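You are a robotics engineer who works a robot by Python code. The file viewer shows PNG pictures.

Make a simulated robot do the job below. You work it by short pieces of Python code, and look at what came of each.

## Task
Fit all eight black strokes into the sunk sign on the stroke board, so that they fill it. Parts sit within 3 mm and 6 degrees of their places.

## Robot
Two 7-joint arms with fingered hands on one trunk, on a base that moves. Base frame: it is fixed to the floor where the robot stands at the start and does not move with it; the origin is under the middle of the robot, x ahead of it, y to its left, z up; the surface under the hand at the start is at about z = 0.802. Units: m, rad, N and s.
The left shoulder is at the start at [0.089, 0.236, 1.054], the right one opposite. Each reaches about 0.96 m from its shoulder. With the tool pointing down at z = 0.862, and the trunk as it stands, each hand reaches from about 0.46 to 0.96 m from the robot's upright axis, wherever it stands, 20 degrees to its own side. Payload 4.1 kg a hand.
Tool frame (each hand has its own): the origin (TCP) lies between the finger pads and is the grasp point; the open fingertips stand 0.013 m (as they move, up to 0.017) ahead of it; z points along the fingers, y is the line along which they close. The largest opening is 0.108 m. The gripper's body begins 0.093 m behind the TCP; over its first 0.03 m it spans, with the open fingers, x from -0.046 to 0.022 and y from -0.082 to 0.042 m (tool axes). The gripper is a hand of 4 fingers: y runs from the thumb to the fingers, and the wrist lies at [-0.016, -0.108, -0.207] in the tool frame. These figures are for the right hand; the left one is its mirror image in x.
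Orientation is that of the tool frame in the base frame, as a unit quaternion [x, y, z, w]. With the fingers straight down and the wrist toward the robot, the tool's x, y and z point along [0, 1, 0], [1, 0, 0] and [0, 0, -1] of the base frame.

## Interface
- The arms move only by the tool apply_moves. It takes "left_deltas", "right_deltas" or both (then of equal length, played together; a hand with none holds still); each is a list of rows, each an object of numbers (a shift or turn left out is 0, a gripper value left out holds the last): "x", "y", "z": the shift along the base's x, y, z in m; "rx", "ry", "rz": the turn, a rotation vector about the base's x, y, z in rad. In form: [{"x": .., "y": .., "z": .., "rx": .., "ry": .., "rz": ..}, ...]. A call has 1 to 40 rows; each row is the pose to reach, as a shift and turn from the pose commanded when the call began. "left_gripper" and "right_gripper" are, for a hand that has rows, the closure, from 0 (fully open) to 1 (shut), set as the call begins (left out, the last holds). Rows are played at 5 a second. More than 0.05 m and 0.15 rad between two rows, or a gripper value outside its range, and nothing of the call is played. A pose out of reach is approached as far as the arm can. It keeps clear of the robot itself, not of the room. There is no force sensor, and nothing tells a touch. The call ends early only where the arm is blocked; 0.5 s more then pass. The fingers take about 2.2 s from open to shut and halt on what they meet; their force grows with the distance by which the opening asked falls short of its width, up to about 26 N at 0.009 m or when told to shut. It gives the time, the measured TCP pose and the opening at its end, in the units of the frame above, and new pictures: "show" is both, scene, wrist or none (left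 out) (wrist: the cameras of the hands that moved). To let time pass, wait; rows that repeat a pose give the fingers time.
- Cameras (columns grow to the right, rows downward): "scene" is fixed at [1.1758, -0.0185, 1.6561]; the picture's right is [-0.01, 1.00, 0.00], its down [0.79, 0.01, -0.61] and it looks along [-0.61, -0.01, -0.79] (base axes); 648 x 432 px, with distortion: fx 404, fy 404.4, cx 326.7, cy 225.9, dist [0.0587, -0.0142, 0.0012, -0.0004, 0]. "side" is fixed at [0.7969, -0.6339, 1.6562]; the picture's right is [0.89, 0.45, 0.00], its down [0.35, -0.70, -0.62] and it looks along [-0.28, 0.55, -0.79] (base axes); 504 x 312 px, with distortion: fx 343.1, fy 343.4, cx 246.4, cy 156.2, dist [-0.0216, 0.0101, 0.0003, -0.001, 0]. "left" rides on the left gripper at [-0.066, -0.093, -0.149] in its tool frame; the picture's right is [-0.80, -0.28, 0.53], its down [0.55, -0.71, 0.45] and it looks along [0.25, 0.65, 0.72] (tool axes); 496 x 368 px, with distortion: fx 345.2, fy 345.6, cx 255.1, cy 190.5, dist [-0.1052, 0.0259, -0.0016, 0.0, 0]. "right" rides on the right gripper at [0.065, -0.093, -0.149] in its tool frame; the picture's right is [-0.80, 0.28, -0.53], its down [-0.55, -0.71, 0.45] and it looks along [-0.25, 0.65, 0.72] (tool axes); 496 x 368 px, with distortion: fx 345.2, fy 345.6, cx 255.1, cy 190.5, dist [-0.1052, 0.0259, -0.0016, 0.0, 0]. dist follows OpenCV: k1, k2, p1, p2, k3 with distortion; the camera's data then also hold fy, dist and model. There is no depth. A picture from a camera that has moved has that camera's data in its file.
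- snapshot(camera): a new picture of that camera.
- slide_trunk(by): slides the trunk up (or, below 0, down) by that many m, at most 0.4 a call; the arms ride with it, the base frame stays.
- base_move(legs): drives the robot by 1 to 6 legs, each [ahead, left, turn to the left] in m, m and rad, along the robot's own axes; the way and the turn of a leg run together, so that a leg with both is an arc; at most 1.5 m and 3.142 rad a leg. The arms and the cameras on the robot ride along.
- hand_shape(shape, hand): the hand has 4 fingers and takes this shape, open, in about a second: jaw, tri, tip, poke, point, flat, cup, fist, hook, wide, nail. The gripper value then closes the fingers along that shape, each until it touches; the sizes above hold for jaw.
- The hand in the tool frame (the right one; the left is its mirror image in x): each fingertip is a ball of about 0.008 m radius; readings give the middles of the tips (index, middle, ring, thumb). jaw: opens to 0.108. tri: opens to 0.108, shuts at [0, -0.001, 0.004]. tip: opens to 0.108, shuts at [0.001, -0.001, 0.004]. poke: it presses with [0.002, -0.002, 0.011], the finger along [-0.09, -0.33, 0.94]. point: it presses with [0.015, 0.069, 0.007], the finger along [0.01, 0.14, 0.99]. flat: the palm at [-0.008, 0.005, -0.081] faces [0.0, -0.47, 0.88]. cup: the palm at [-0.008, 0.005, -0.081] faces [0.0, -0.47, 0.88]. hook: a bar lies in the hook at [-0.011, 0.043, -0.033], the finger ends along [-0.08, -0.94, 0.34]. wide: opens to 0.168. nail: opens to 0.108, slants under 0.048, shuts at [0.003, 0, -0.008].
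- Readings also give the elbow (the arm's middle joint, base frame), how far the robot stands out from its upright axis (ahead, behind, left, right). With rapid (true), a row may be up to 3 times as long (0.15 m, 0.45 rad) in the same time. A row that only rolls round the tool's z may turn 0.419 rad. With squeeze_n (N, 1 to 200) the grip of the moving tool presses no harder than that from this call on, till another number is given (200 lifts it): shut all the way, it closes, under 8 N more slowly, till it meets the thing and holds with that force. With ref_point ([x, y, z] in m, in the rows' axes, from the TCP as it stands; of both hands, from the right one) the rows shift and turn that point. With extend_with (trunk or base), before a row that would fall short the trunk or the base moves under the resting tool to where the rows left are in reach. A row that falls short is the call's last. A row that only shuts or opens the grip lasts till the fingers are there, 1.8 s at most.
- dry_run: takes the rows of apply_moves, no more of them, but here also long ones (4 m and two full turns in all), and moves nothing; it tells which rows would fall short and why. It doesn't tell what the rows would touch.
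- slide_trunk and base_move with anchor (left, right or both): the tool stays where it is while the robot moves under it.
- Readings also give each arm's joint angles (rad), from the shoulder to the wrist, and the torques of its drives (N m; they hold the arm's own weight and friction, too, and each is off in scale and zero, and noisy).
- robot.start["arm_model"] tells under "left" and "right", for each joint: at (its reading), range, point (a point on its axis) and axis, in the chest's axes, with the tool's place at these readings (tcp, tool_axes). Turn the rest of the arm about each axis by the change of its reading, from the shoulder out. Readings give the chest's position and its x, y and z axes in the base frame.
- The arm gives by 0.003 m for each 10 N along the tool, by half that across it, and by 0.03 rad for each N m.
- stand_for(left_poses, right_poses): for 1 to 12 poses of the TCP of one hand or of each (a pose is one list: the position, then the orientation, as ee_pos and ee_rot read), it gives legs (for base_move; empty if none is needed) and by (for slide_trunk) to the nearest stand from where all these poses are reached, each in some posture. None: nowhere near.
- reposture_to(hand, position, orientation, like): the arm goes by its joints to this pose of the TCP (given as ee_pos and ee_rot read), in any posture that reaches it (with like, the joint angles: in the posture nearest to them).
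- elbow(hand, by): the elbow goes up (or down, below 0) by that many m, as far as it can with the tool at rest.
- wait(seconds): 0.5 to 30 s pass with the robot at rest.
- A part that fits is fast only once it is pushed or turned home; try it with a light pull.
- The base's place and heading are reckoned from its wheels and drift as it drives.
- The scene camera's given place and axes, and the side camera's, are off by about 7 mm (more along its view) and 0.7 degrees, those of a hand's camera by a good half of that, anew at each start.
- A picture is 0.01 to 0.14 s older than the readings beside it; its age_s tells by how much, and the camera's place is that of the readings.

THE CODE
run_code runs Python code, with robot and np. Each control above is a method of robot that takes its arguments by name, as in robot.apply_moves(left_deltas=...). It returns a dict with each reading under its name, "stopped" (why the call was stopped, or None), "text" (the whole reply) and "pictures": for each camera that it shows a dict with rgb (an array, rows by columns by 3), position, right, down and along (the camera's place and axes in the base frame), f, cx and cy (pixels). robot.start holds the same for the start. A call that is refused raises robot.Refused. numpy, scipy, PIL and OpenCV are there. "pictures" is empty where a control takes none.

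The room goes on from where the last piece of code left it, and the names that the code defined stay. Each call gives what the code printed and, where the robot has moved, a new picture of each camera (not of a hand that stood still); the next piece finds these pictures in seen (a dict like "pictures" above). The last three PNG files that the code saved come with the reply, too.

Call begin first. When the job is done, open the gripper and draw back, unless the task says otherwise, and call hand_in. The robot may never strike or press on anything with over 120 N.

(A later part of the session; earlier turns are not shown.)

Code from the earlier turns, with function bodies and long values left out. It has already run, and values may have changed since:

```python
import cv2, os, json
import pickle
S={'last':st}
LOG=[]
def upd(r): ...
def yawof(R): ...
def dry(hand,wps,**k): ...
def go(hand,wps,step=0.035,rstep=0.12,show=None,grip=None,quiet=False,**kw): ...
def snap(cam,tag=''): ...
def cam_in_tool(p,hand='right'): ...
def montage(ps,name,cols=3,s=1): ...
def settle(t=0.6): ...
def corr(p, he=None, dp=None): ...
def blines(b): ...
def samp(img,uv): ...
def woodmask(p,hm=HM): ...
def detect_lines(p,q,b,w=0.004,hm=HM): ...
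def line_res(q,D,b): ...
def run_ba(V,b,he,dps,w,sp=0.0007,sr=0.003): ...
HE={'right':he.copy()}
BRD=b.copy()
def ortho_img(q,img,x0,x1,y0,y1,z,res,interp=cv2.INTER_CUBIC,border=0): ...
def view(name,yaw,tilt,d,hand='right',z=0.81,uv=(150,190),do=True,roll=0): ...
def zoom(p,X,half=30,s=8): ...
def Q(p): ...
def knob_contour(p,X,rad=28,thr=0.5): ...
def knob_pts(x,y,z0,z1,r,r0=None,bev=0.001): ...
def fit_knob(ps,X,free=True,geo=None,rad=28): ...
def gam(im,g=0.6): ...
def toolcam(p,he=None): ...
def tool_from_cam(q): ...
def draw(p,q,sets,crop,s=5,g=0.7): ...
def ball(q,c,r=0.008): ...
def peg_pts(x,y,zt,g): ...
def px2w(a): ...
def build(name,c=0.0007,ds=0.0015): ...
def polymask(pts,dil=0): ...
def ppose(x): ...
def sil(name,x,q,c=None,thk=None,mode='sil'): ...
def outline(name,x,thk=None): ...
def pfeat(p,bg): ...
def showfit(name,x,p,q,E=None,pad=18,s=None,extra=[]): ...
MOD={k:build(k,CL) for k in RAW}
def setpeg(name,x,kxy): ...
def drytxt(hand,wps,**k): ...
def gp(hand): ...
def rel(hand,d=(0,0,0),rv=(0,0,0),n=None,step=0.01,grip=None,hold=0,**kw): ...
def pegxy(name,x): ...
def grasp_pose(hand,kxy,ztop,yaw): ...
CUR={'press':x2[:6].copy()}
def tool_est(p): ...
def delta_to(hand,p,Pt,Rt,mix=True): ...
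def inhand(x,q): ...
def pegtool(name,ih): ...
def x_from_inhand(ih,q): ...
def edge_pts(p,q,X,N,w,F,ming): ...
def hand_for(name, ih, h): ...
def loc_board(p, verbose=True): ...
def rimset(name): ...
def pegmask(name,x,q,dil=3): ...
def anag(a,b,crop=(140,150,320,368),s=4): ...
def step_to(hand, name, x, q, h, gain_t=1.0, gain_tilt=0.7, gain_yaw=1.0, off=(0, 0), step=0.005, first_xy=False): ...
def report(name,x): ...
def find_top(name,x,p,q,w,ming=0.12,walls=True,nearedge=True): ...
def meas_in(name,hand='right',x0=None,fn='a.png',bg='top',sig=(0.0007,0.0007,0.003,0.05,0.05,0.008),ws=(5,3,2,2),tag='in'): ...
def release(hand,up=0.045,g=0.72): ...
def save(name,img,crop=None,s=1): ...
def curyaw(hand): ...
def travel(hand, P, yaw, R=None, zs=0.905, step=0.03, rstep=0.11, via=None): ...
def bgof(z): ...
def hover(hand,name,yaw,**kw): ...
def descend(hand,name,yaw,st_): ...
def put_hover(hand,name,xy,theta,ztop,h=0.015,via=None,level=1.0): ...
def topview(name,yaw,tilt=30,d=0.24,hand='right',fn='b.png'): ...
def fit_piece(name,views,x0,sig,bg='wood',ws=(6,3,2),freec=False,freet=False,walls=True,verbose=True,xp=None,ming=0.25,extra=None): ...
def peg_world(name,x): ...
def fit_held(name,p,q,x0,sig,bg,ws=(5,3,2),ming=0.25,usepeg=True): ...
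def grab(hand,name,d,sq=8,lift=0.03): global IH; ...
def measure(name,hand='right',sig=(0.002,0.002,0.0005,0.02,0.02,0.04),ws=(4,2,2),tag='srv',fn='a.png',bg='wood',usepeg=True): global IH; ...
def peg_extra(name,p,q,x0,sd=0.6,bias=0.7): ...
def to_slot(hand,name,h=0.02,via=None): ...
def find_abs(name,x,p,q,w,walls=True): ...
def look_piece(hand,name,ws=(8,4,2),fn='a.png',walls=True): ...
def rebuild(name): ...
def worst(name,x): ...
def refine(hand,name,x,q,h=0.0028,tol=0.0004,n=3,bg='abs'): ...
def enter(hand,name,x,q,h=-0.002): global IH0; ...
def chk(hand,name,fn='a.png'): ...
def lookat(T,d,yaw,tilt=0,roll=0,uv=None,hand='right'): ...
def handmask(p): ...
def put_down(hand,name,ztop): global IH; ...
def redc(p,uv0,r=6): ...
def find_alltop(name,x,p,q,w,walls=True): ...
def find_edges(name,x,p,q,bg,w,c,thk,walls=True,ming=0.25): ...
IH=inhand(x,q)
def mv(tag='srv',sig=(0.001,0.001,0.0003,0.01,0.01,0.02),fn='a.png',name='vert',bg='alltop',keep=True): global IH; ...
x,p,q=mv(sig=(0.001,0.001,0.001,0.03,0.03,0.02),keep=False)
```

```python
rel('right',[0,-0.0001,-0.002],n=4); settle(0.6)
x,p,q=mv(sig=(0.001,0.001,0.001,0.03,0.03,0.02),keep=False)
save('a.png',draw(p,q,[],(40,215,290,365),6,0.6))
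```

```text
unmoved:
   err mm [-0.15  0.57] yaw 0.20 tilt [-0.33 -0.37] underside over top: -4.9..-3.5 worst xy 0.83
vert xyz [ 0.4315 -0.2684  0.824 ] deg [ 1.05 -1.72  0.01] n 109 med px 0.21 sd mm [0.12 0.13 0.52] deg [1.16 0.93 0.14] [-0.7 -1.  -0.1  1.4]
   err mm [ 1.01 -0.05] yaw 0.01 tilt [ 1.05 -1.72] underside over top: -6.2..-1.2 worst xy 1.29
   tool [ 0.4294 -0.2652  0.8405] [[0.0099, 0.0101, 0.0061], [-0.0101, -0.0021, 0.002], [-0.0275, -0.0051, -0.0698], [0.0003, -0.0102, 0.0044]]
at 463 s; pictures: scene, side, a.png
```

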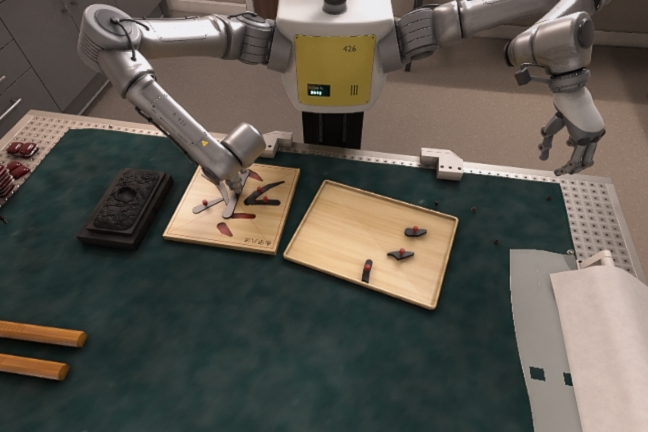

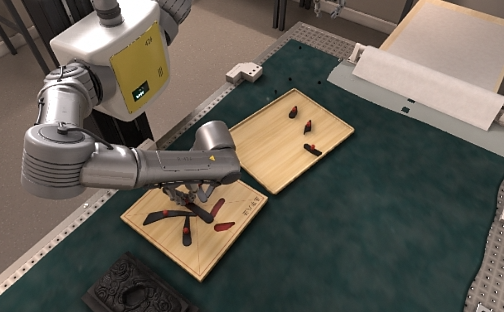

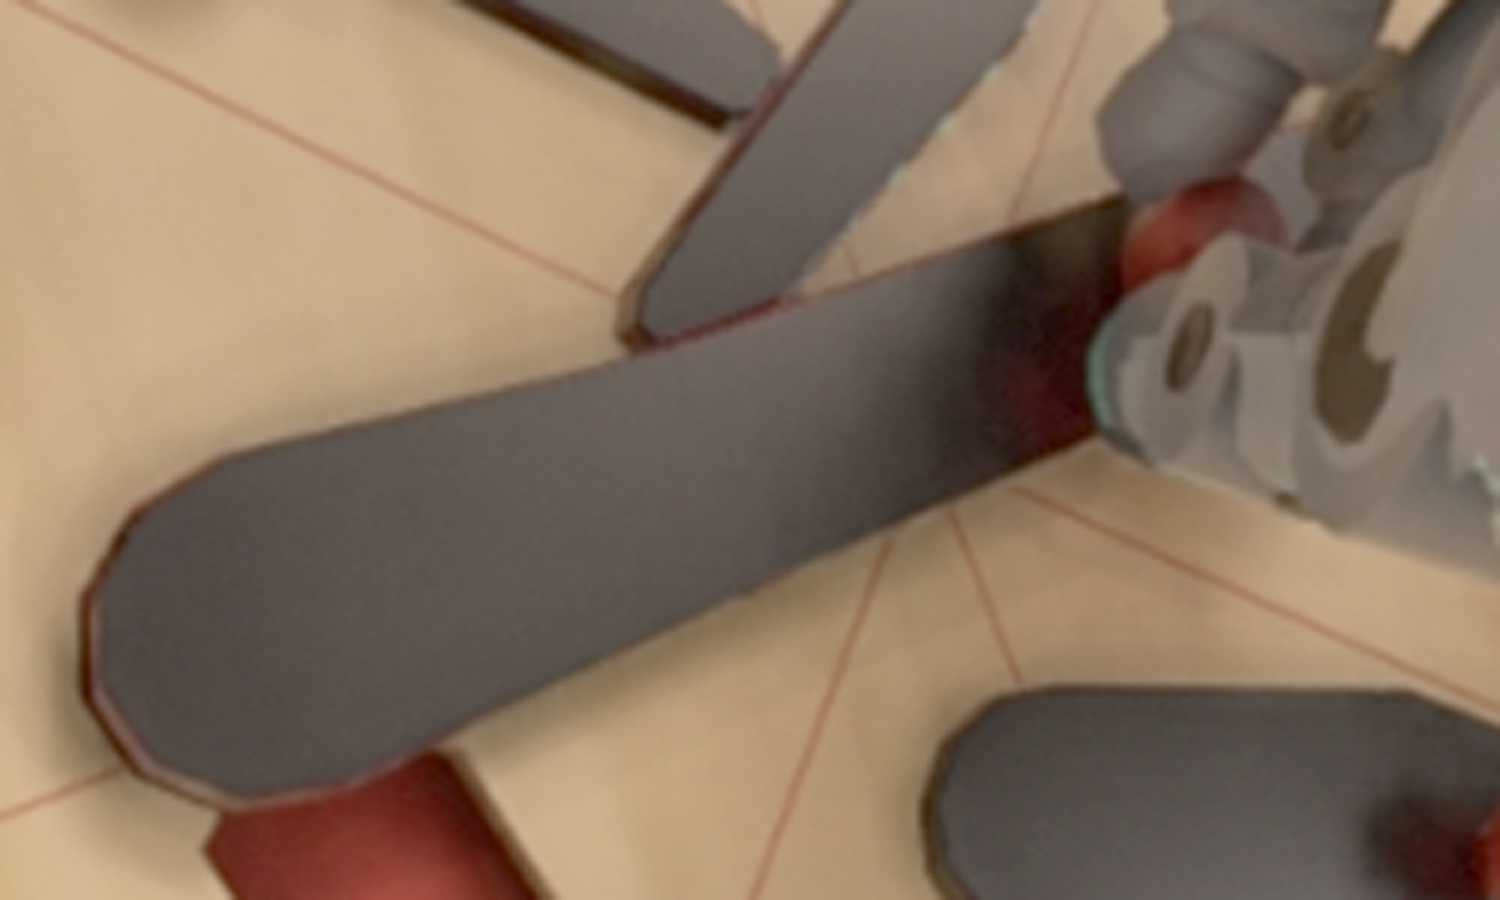

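```python
rel('right',[0,0,-0.0024],n=4); settle(0.6)
x,p,q=mv(sig=(0.0003,0.0005,0.001,0.03,0.03,0.02),keep=False)
save('a.png',draw(p,q,[],(40,215,290,365),6,0.6)); print(S['last']['right_joint torques'])
```

```text
unmoved:
   err mm [-0.14  0.6 ] yaw 0.17 tilt [-0.33 -0.38] underside over top: -6.7..-5.3 worst xy 0.82
vert xyz [ 0.4304 -0.2682  0.8216] deg [-1.68 -2.42  0.04] n 98 med px 0.14 sd mm [0.13 0.1  0.43] deg [1.16 0.79 0.12] [ 0.4  0.3 -0.2  0.2]
   err mm [-0.09  0.12] yaw 0.04 tilt [-1.68 -2.42] underside over top: -10.4..-1.8 worst xy 0.40
   tool [ 0.4294 -0.2652  0.8386] [[0.0104, 0.0099, 0.0052], [-0.0101, -0.0021, 0.0026], [-0.0275, -0.0051, -0.0698], [0.0008, -0.0104, 0.0031]]
[17.77, 3.08, 7.06, -0.93, 0.72, 0.6, -0.23]
at 465 s; pictures: scene, side, a.png
```

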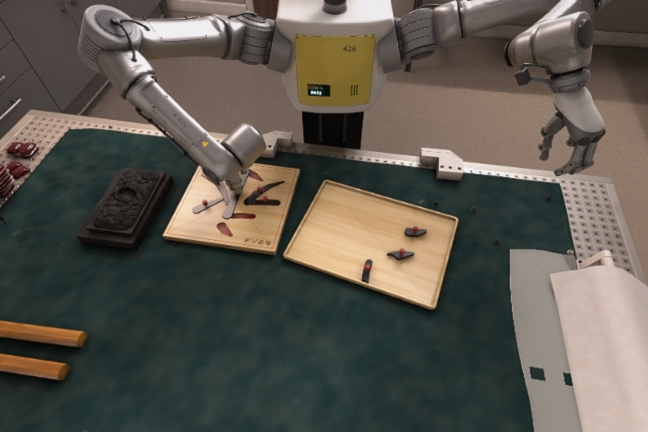

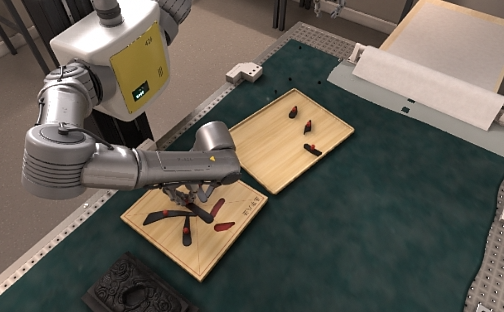

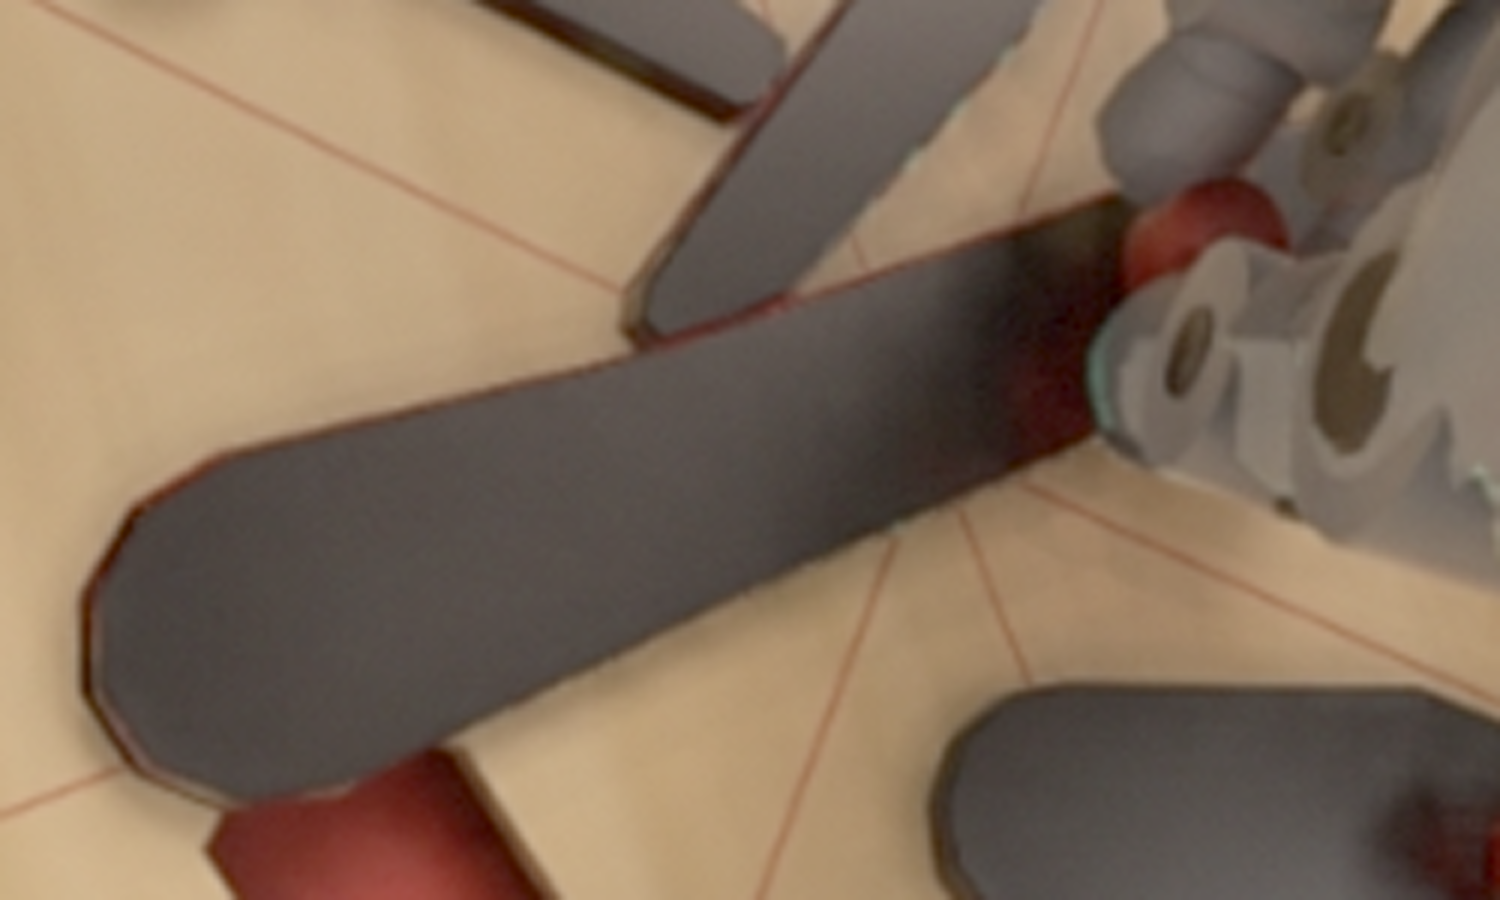

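```python
rel('right',[0,0,-0.0008],n=2); settle(0.5)
release('right',0.07)
P,R,dn=lookat((0.43,-0.262,0.82),0.30,-80,-5,uv=(130,200)); print(P,dn)
go('right',[(P,R)]); settle()
p=snap('right','chk'); q=loc_board(p)
sets=[]
for k in ('vert','press','long','rise','short'):
    a,bm=outline(k,np.r_[MOD[k]['cen'],0.8217,0,0,0]); sets.append((a,(0,255,0),'l'))
save('a.png',draw(p,q,sets,(0,40,290,368),4)); save('b.png',draw(p,q,[],(0,40,290,368),4))
```

```text
open 0.0311 [[0.0102, 0.0228, 0.0038], [-0.0088, 0.0225, 0.0036], [-0.0272, -0.0078, -0.0593], [-0.0007, -0.0244, 0.0031]]
[ 0.34709226 -0.21028864  0.92582815] [ 0.12195846 -0.55729944 -0.82130595]
go right at [ 0.3453 -0.2099  0.926 ] yaw -80.0 err mm [ 1.8 -0.4 -0.2] deg [-0.16 -0.11  0.01] w 0.0311 stopped None
board fix [ 1.1 -1.2  0.2 -0.3 -1.7 -0.6] n 150 [26 38  9  0  9 44  5 19] med mm 0.04 sd [0.07 0.1  0.15 0.49 0.42 0.29]
at 475 s; pictures: scene, right, side, a.png, b.png
```

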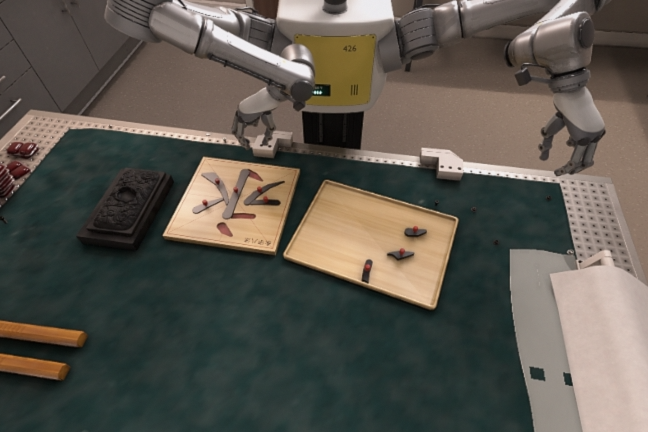

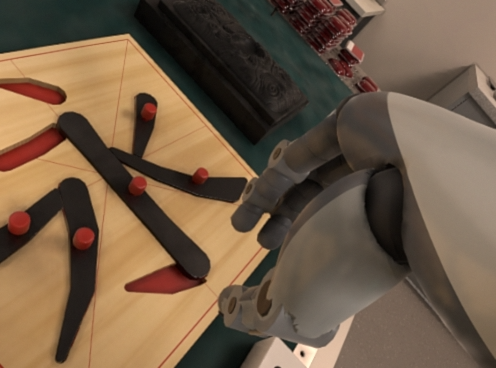

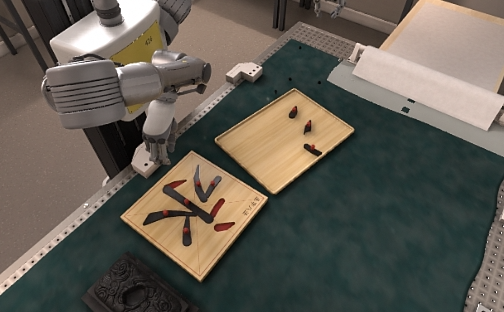

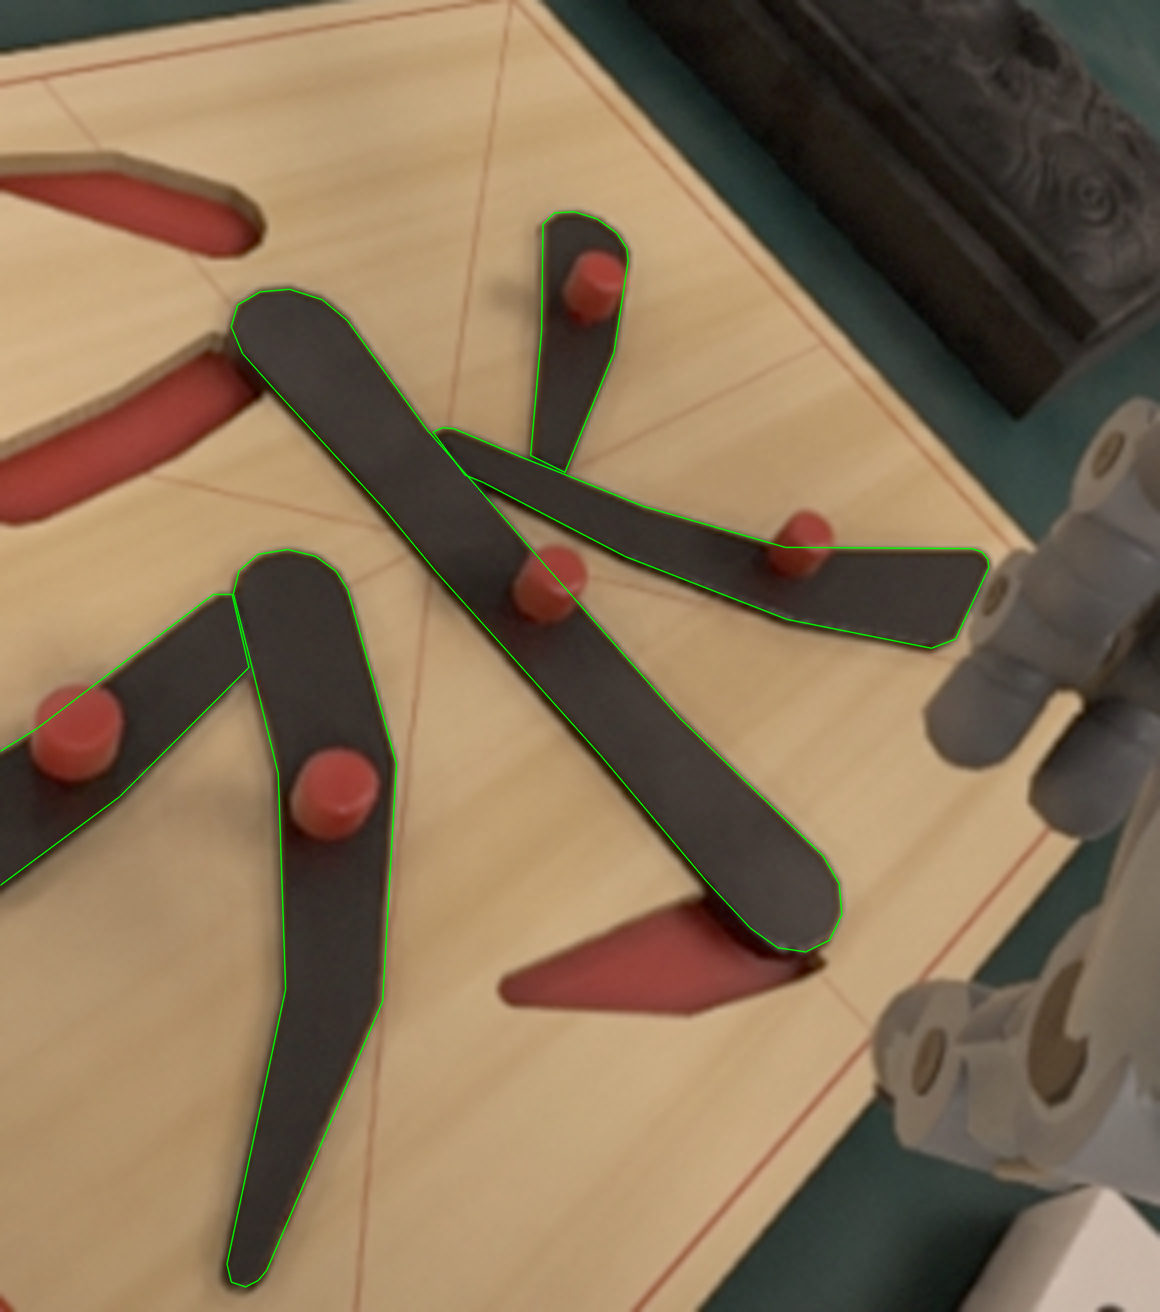

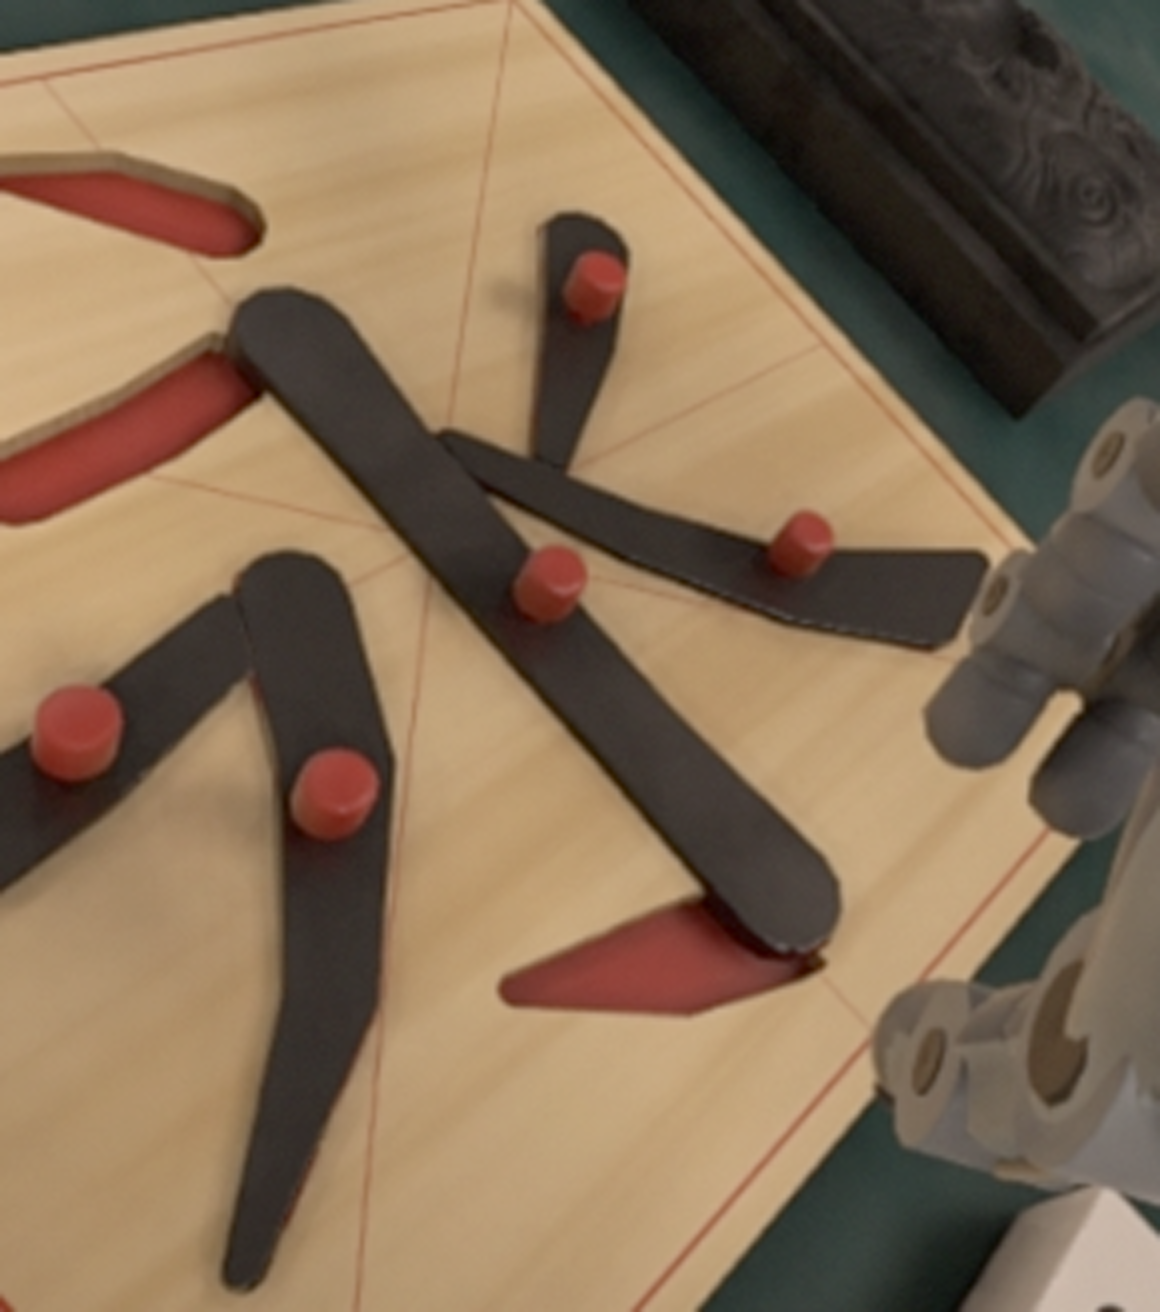

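```python
pickle.dump((LOG,HE,BRD,MOD,CUR),open('log.pkl','wb'))
st_=hover('right','horiz',36,zs=0.92,via=(0.55,-0.08)); print(S['last']['right_joint angles'])
os.replace('a.png','b.png')
d=descend('right','horiz',36,st_)
assert np.linalg.norm(d)<0.003
x,p,q=grab('right','horiz',d,sq=8)
```

```text
horiz xyz [0.6749 0.0768 0.8177] deg [ 0.   -0.   77.75] n 40 med px 0.11 sd mm [0.13 0.19 0.1 ] deg [0.   0.   0.61] [-0.7 -0.4]
   peg by outline [0.6743 0.077 ] by head [0.6745 0.0771] rms 0.59 moved [0.6 2.3] 
[1.716, 0.621, -1.555, 1.391, -1.662, 0.822, -2.532]
d [  1.4   2.7 -30.4] [-0.03 -0.17  0.  ]
horiz xyz [0.6747 0.0751 0.8177] deg [-0.  -0.  78.2] n 33 med px 0.11 sd mm [0.13 0.22 0.1 ] deg [0.   0.   0.66] [-1.1 -0.3]
   peg by outline [0.6741 0.0753] by head [0.6745 0.0754] rms 1.11 moved [ 0.1 -1.6] 
left [-0.8 -0.4  1. ] [-0.02 -0.11  0.02]
[[0.0099, 0.0043, 0.0043], [-0.0098, 0.0073, 0.0046], [-0.0269, -0.0045, -0.0712], [0.0013, -0.0112, 0.0034]] 0.0025
horiz xyz [0.6734 0.0751 0.8178] deg [-0.74  0.55 73.8 ] n 38 med px 0.18 sd mm [0.29 0.25 0.45] deg [0.96 1.03 0.84] [-0.2 -0.8 -0.7 -0.2]
peg in tool [-0.7 -0.1  2.1]
[[0.0099, 0.0043, 0.0043], [-0.0098, 0.0073, 0.0046], [-0.0269, -0.0045, -0.0712], [0.0012, -0.012, 0.003]]
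horiz xyz [0.6735 0.0748 0.8494] deg [-0.93  0.29 72.49] n 37 med px 0.16 sd mm [0.3  0.24 0.47] deg [1.57 1.9  0.96] [ 0.3 -0.7 -0.6 -0. ]
peg in tool [-0.5 -0.   2.2]
at 490 s; pictures: scene, right, side, b.png, a.png
```

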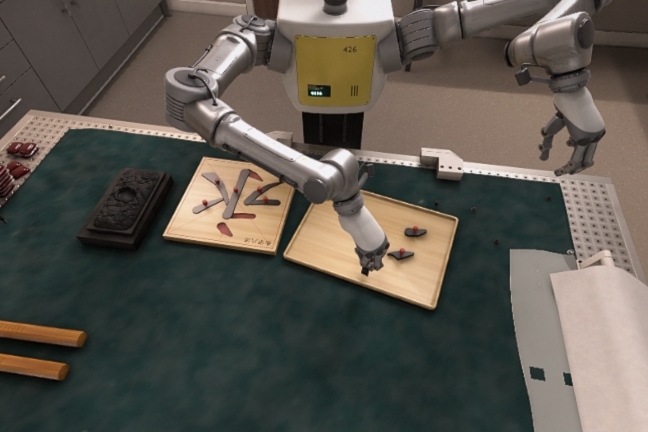

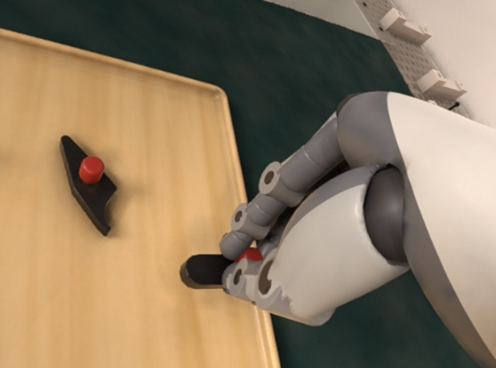

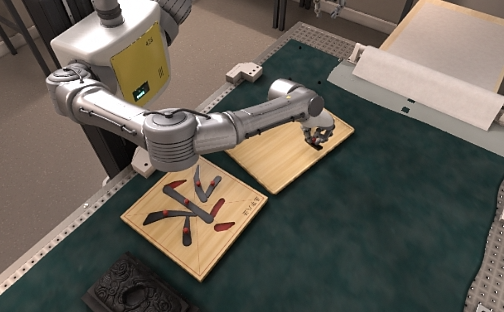

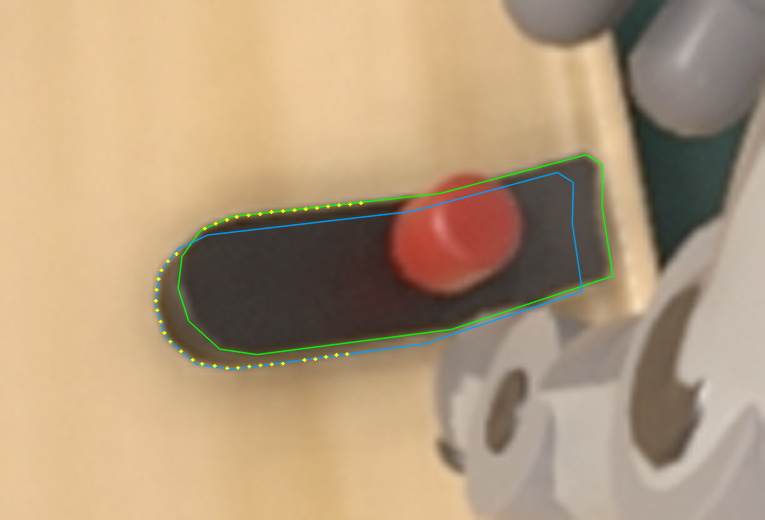

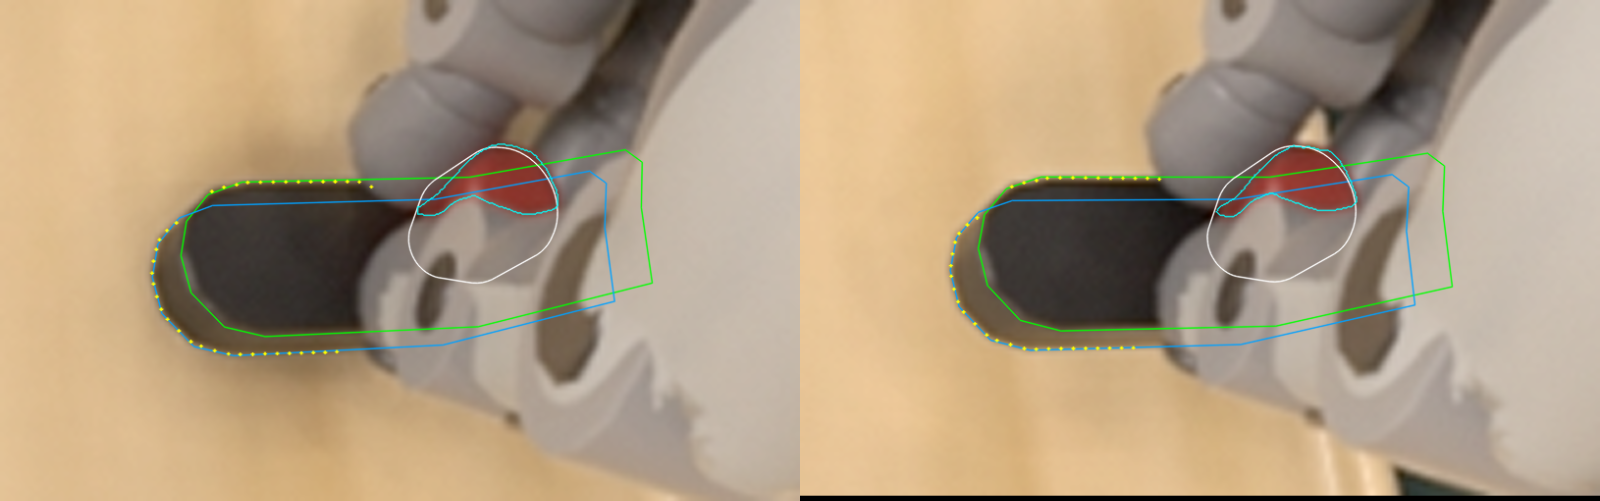

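```python
for pp in LOG[-4:]:
    print(pp['tag'],np.round(tool_from_cam(Q(pp))[0],4),pp['rd']['right_ee_pos'])
def zfix(name,hand='right'):
    # average the two noisy tool heights at the moment of closing, slide the in-hand pose along the line of sight
    global IH
    pp=[a for a in LOG if a['tag']=='closed'][-1]; dz=(pp['rd'][hand+'_ee_pos'][2]-tool_from_cam(Q(pp))[0][2])/2
    t=toolcam(pp); v=IH[0]-t['position']; IH=(IH[0]+v*dz/v[2],IH[1]); print('zfix mm %.1f'%(dz*1e3),np.round(pegtool(name,IH)*1e3,1))
zfix('horiz')
x,p,q=to_slot('right','horiz',h=0.022)
```

```text
horiz [0.6709 0.0735 0.8627] [0.6704, 0.0731, 0.8617]
horiz [0.673  0.0749 0.8312] [0.6735, 0.0763, 0.83]
closed [0.6726 0.0761 0.8305] [0.6723, 0.0759, 0.8314]
lift [0.6728 0.0756 0.8622] [0.6715, 0.0761, 0.862]
zfix mm 0.4 [-0.6  0.2  2.6]
slot [ 0.51  -0.239  0.863] yaw -36.5
board fix [-0.5 -0.   0.7  1.2 -1.  -1. ] n 89 [27 12  0  6 27  0  0 17] med mm 0.02 sd [0.17 0.09 0.14 1.05 1.25 0.91]
horiz xyz [ 0.5098 -0.2393  0.8507] deg [-0.11 -0.03 -1.33] n 27 med px 0.17 sd mm [0.33 0.3  0.39] deg [1.78 1.33 1.04] [ 0.5 -0.1 -0.3 -0.4]
   err mm [-0.07  0.87] yaw -1.33 tilt [-0.11 -0.03] underside over top: 22.9..23.0 worst xy 1.28
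   peg in tool [-0.7  0.2  2.5]
at 497 s; pictures: scene, right, side, a.png
```

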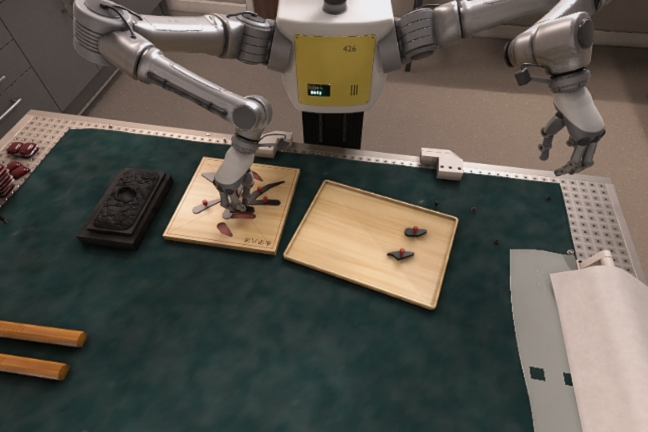

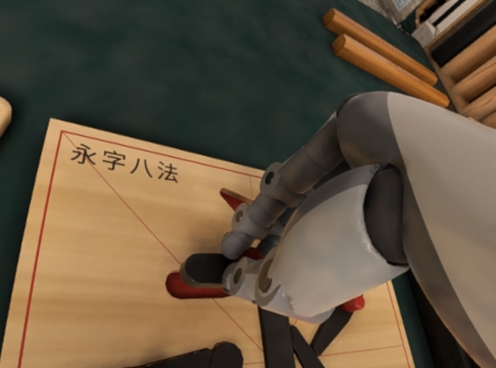

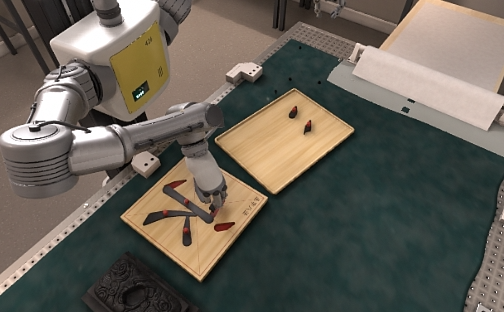

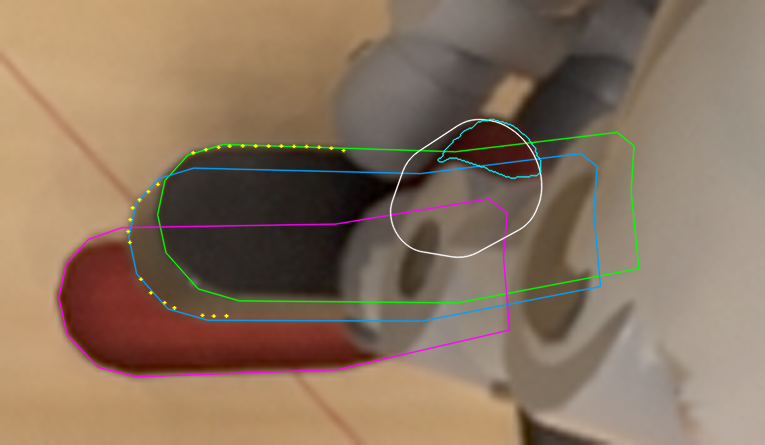

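```python
step_to('right','horiz',x,q,0.005); settle(0.8)
x,p,q=measure('horiz',fn='b.png',sig=(0.001,0.001,0.0003,0.012,0.012,0.03),ws=(2,1.5,1.25),bg='abs')
x,p,q=refine('right','horiz',x,q,h=0.003,n=4)
if worst('horiz',x)<0.0006: x,p,q=enter('right','horiz',x,q)
```

```text
step mm [  0.04  -0.89 -17.97] deg [0.08 0.02 1.33]
board fix [-1.1 -1.3  0.6 -1.   0.5  0.4] n 85 [25 13  0  6 24  0  0 17] med mm 0.01 sd [0.16 0.08 0.13 0.99 1.22 0.95]
horiz xyz [ 0.511  -0.2404  0.8328] deg [0.49 0.35 0.69] n 32 med px 0.23 sd mm [0.24 0.3  0.29] deg [0.67 0.62 0.71] [-0.1 -0.7 -0.8 -0.4]
   err mm [ 1.16 -0.29] yaw 0.69 tilt [0.49 0.35] underside over top: 4.8..5.4 worst xy 1.51
   peg in tool [-0.8  0.3  2.4]
step mm [-1.05  0.29 -2.1 ] deg [-0.15 -0.11 -0.69]
board fix [-0.3 -0.   1.8  0.2 -0.  -0.7] n 84 [25 13  0  6 23  0  0 17] med mm 0.02 sd [0.15 0.08 0.13 0.99 1.18 0.97]
horiz xyz [ 0.5098 -0.2397  0.8309] deg [-0.01  0.53  0.49] n 22 med px 0.19 sd mm [0.25 0.2  0.29] deg [0.46 0.44 0.68] [ 0.3 -0.8 -0.9 -1. ]
   err mm [-0.12  0.42] yaw 0.49 tilt [-0.01  0.53] underside over top: 3.1..3.3 worst xy 0.66
   peg in tool [-0.2  0.3  2.3]
step mm [ 0.08 -0.38 -0.23] deg [ 0.   -0.16 -0.49]
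board fix [-0.5  0.2  0.6  0.8 -0.  -0.1] n 84 [25 13  0  6 23  0  0 17] med mm 0.02 sd [0.15 0.08 0.13 0.99 1.18 0.98]
horiz xyz [ 0.51   -0.2401  0.8303] deg [ 0.01  0.14 -0.01] n 29 med px 0.13 sd mm [0.21 0.21 0.28] deg [0.45 0.43 0.61] [ 0.6 -0.8 -0.7 -0.9]
   err mm [0.16 0.02] yaw -0.01 tilt [0.01 0.14] underside over top: 2.6..2.7 worst xy 0.15
   peg in tool [-0.2  0.3  2.2]
step mm [-0.11 -0.01 -1.14] deg [-0. -0.  0.]
if unmoved in the grip:
   err mm [0.06 0.31] yaw 0.02 tilt [0.02 0.1 ] underside over top: -1.2..-1.1 worst xy 0.32
horiz xyz [ 0.5096 -0.2402  0.8268] deg [ 0.88  0.6  -0.29] n 13 med px 0.11 sd mm [0.37 0.65 0.8 ] deg [2.04 1.44 0.9 ] [ 0.6 -0.6 -0.3  0. ]
   err mm [-0.31 -0.03] yaw -0.29 tilt [0.88 0.6 ] underside over top: -1.5..-0.4 worst xy 0.57
   tool [ 0.5098 -0.2389  0.8394] [[0.0094, 0.0049, 0.0052], [-0.0098, 0.0073, 0.0046], [-0.0269, -0.0045, -0.0712], [0.0011, -0.0105, 0.0027]]
at 504 s; pictures: scene, right, side, b.png, a.png
```

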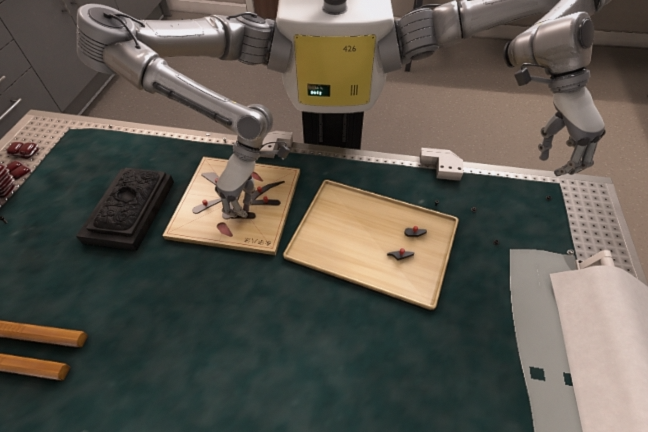

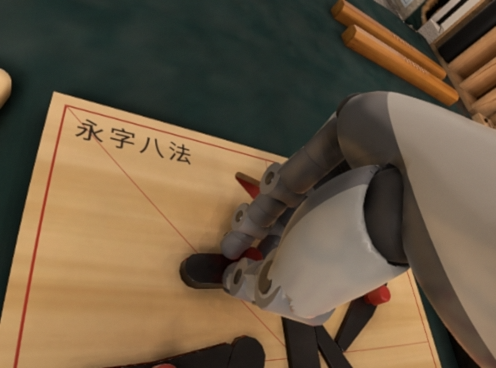

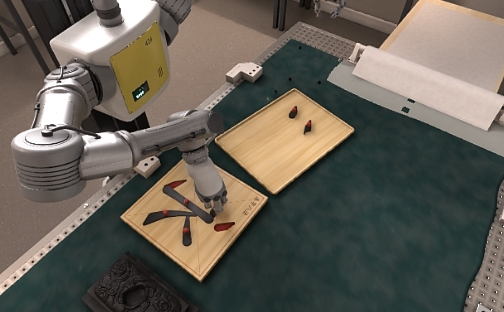

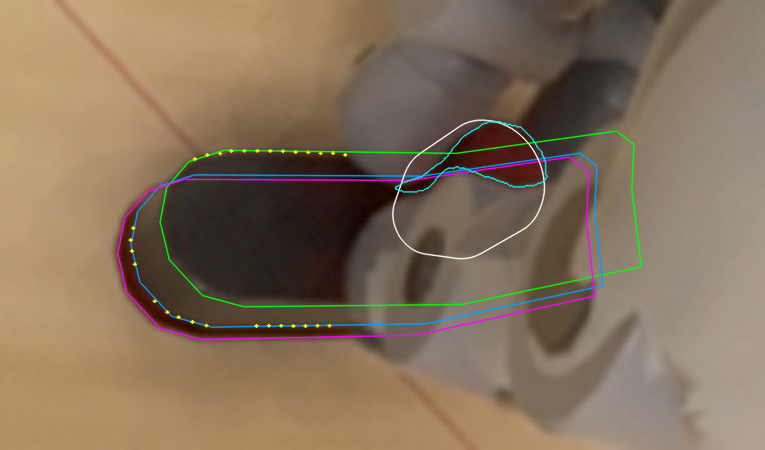

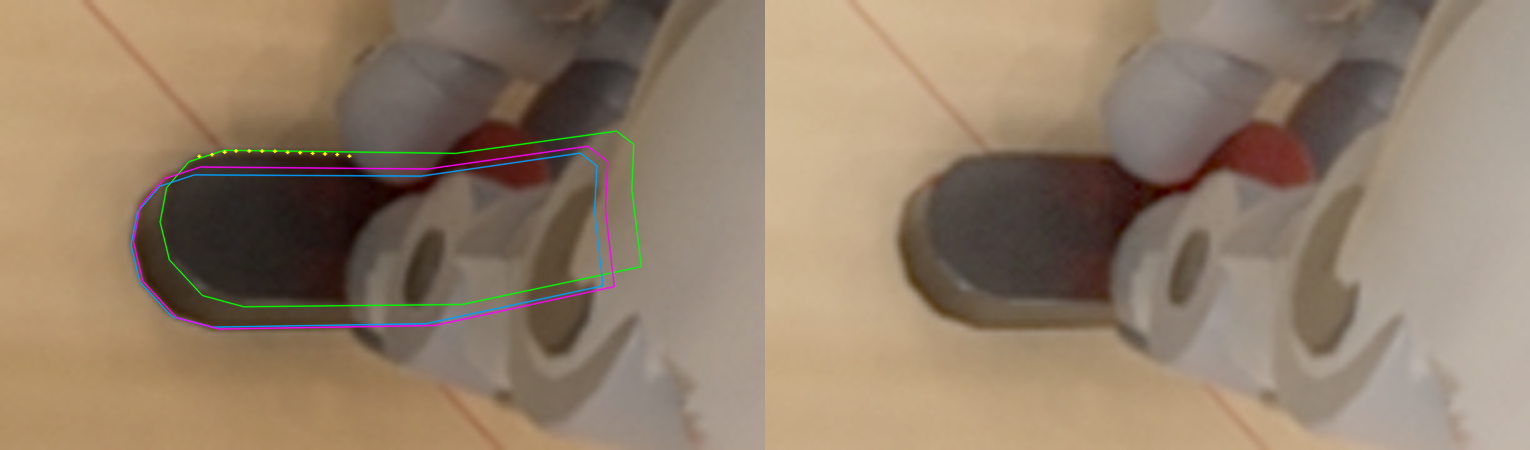

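```python
rel('right',[0,-0.0001,-0.0025],n=4); settle(0.6)
x,p,q=chk('right','horiz')
```

```text
if unmoved in the grip:
   err mm [-0.25 -0.1 ] yaw -0.01 tilt [-0.01  0.14] underside over top: -4.1..-4.1 worst xy 0.29
horiz xyz [ 0.5093 -0.2408  0.824 ] deg [ 0.67  1.09 -0.04] n 12 med px 0.09 sd mm [0.37 0.65 0.8 ] deg [2.04 1.44 0.9 ] [ 0.4 -0.5 -0.5  0.1]
   err mm [-0.62 -0.64] yaw -0.04 tilt [0.67 1.09] underside over top: -4.2..-3.3 worst xy 0.97
   tool [ 0.5095 -0.2393  0.8364] [[0.0094, 0.0049, 0.0052], [-0.0098, 0.0073, 0.0046], [-0.0269, -0.0045, -0.0712], [0.0011, -0.0105, 0.0027]]
at 506 s; pictures: scene, side, a.png
```

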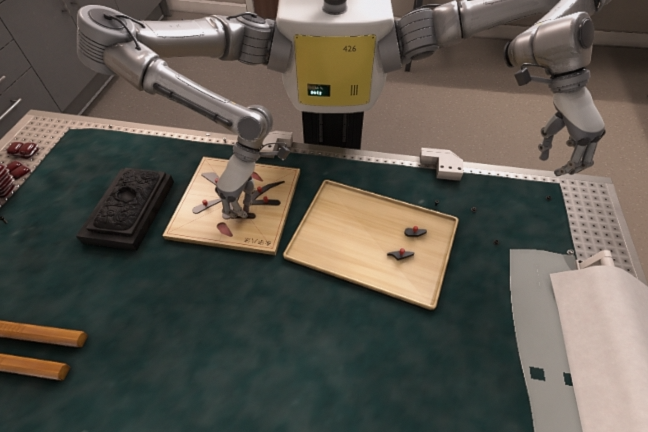

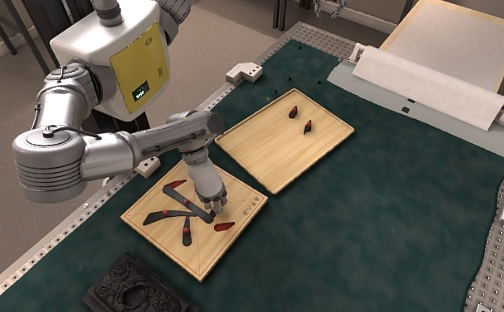

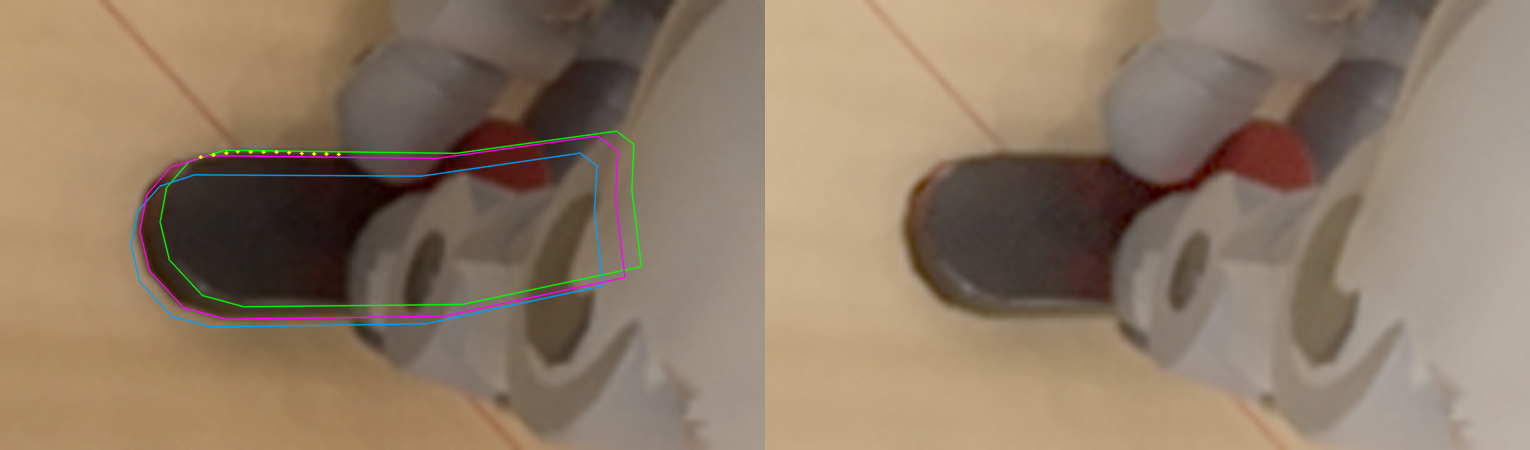

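```python
rel('right',[0.0001,0,-0.0023],n=3); settle(0.6)
release('right',0.07)
x,p,q=meas_in('horiz',x0=np.r_[MOD['horiz']['cen'],0.8217,0,0,0],ws=(3,2,2),fn='b.png')
st_=hover('right','dot',-30)
d=descend('right','dot',-30,st_)
assert np.linalg.norm(d)<0.003
x,p,q=grab('right','dot',d,sq=8); zfix('dot')
```

```text
open 0.0292 [[0.0099, 0.023, 0.0049], [-0.0102, 0.0228, 0.0045], [-0.0263, -0.0067, -0.0596], [-0.0009, -0.025, 0.0029]]
horiz xyz [ 0.5096 -0.2403  0.8222] deg [ 0.15 -0.92  0.05] n 26 med px 0.14 sd mm [0.38 0.54 1.73] deg [2.32 2.61 0.43] 
   err mm [-0.33 -0.2 ] yaw 0.05 tilt [ 0.15 -0.92] underside over top: -5.7..-5.3 worst xy 0.30
   tool [ 0.5099 -0.2394  0.9036] yaw -36.09 [[0.0099, 0.023, 0.0049], [-0.0102, 0.0228, 0.0045], [-0.0263, -0.0067, -0.0596], [-0.0009, -0.025, 0.0029]]
dot xyz [0.5609 0.2046 0.8177] deg [-0.    0.   49.57] n 45 med px 0.11 sd mm [0.13 0.14 0.1 ] deg [0.   0.   0.42] [-0.2  1.2]
   peg by outline [0.5607 0.2046] by head [0.5608 0.2042] rms 0.67 moved [ 1.8 -0.9] 
d [  1.3  -0.2 -28.3] [-0.3  -0.09 -0.2 ]
dot xyz [0.5595 0.205  0.8177] deg [-0.    0.   49.93] n 32 med px 0.14 sd mm [0.18 0.14 0.1 ] deg [0.   0.   0.51] [-0.3  0.8]
   peg by outline [0.5592 0.2049] by head [0.5593 0.2047] rms 0.86 moved [-1.4  0.1] 
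left [0.  0.7 0.4] [ 0.2  -0.23 -0.1 ]
[[0.0095, 0.0057, 0.0039], [-0.0097, 0.0105, 0.0041], [-0.0272, -0.0049, -0.0712], [0.0012, -0.0097, 0.0026]] 0.0037
dot xyz [0.5574 0.2041 0.818 ] deg [ 0.41  0.91 44.75] n 33 med px 0.15 sd mm [0.26 0.28 0.47] deg [1.11 0.85 0.67] [ 0.1 -0.5 -0.8 -0.7]
peg in tool [-1.7  0.7  3.5]
[[0.01, 0.0041, 0.0044], [-0.0091, 0.01, 0.0046], [-0.0272, -0.0049, -0.0712], [0.0007, -0.0108, 0.0032]]
dot xyz [0.5561 0.2047 0.8496] deg [ 1.09  2.49 44.61] n 33 med px 0.07 sd mm [0.24 0.32 0.47] deg [2.26 1.07 0.76] [ 0.2 -0.4 -0.3 -0.2]
peg in tool [-1.6  0.9  3.4]
zfix mm 0.1 [-1.6  0.9  3.4]
at 526 s; pictures: scene, right, side, b.png, a.png
```

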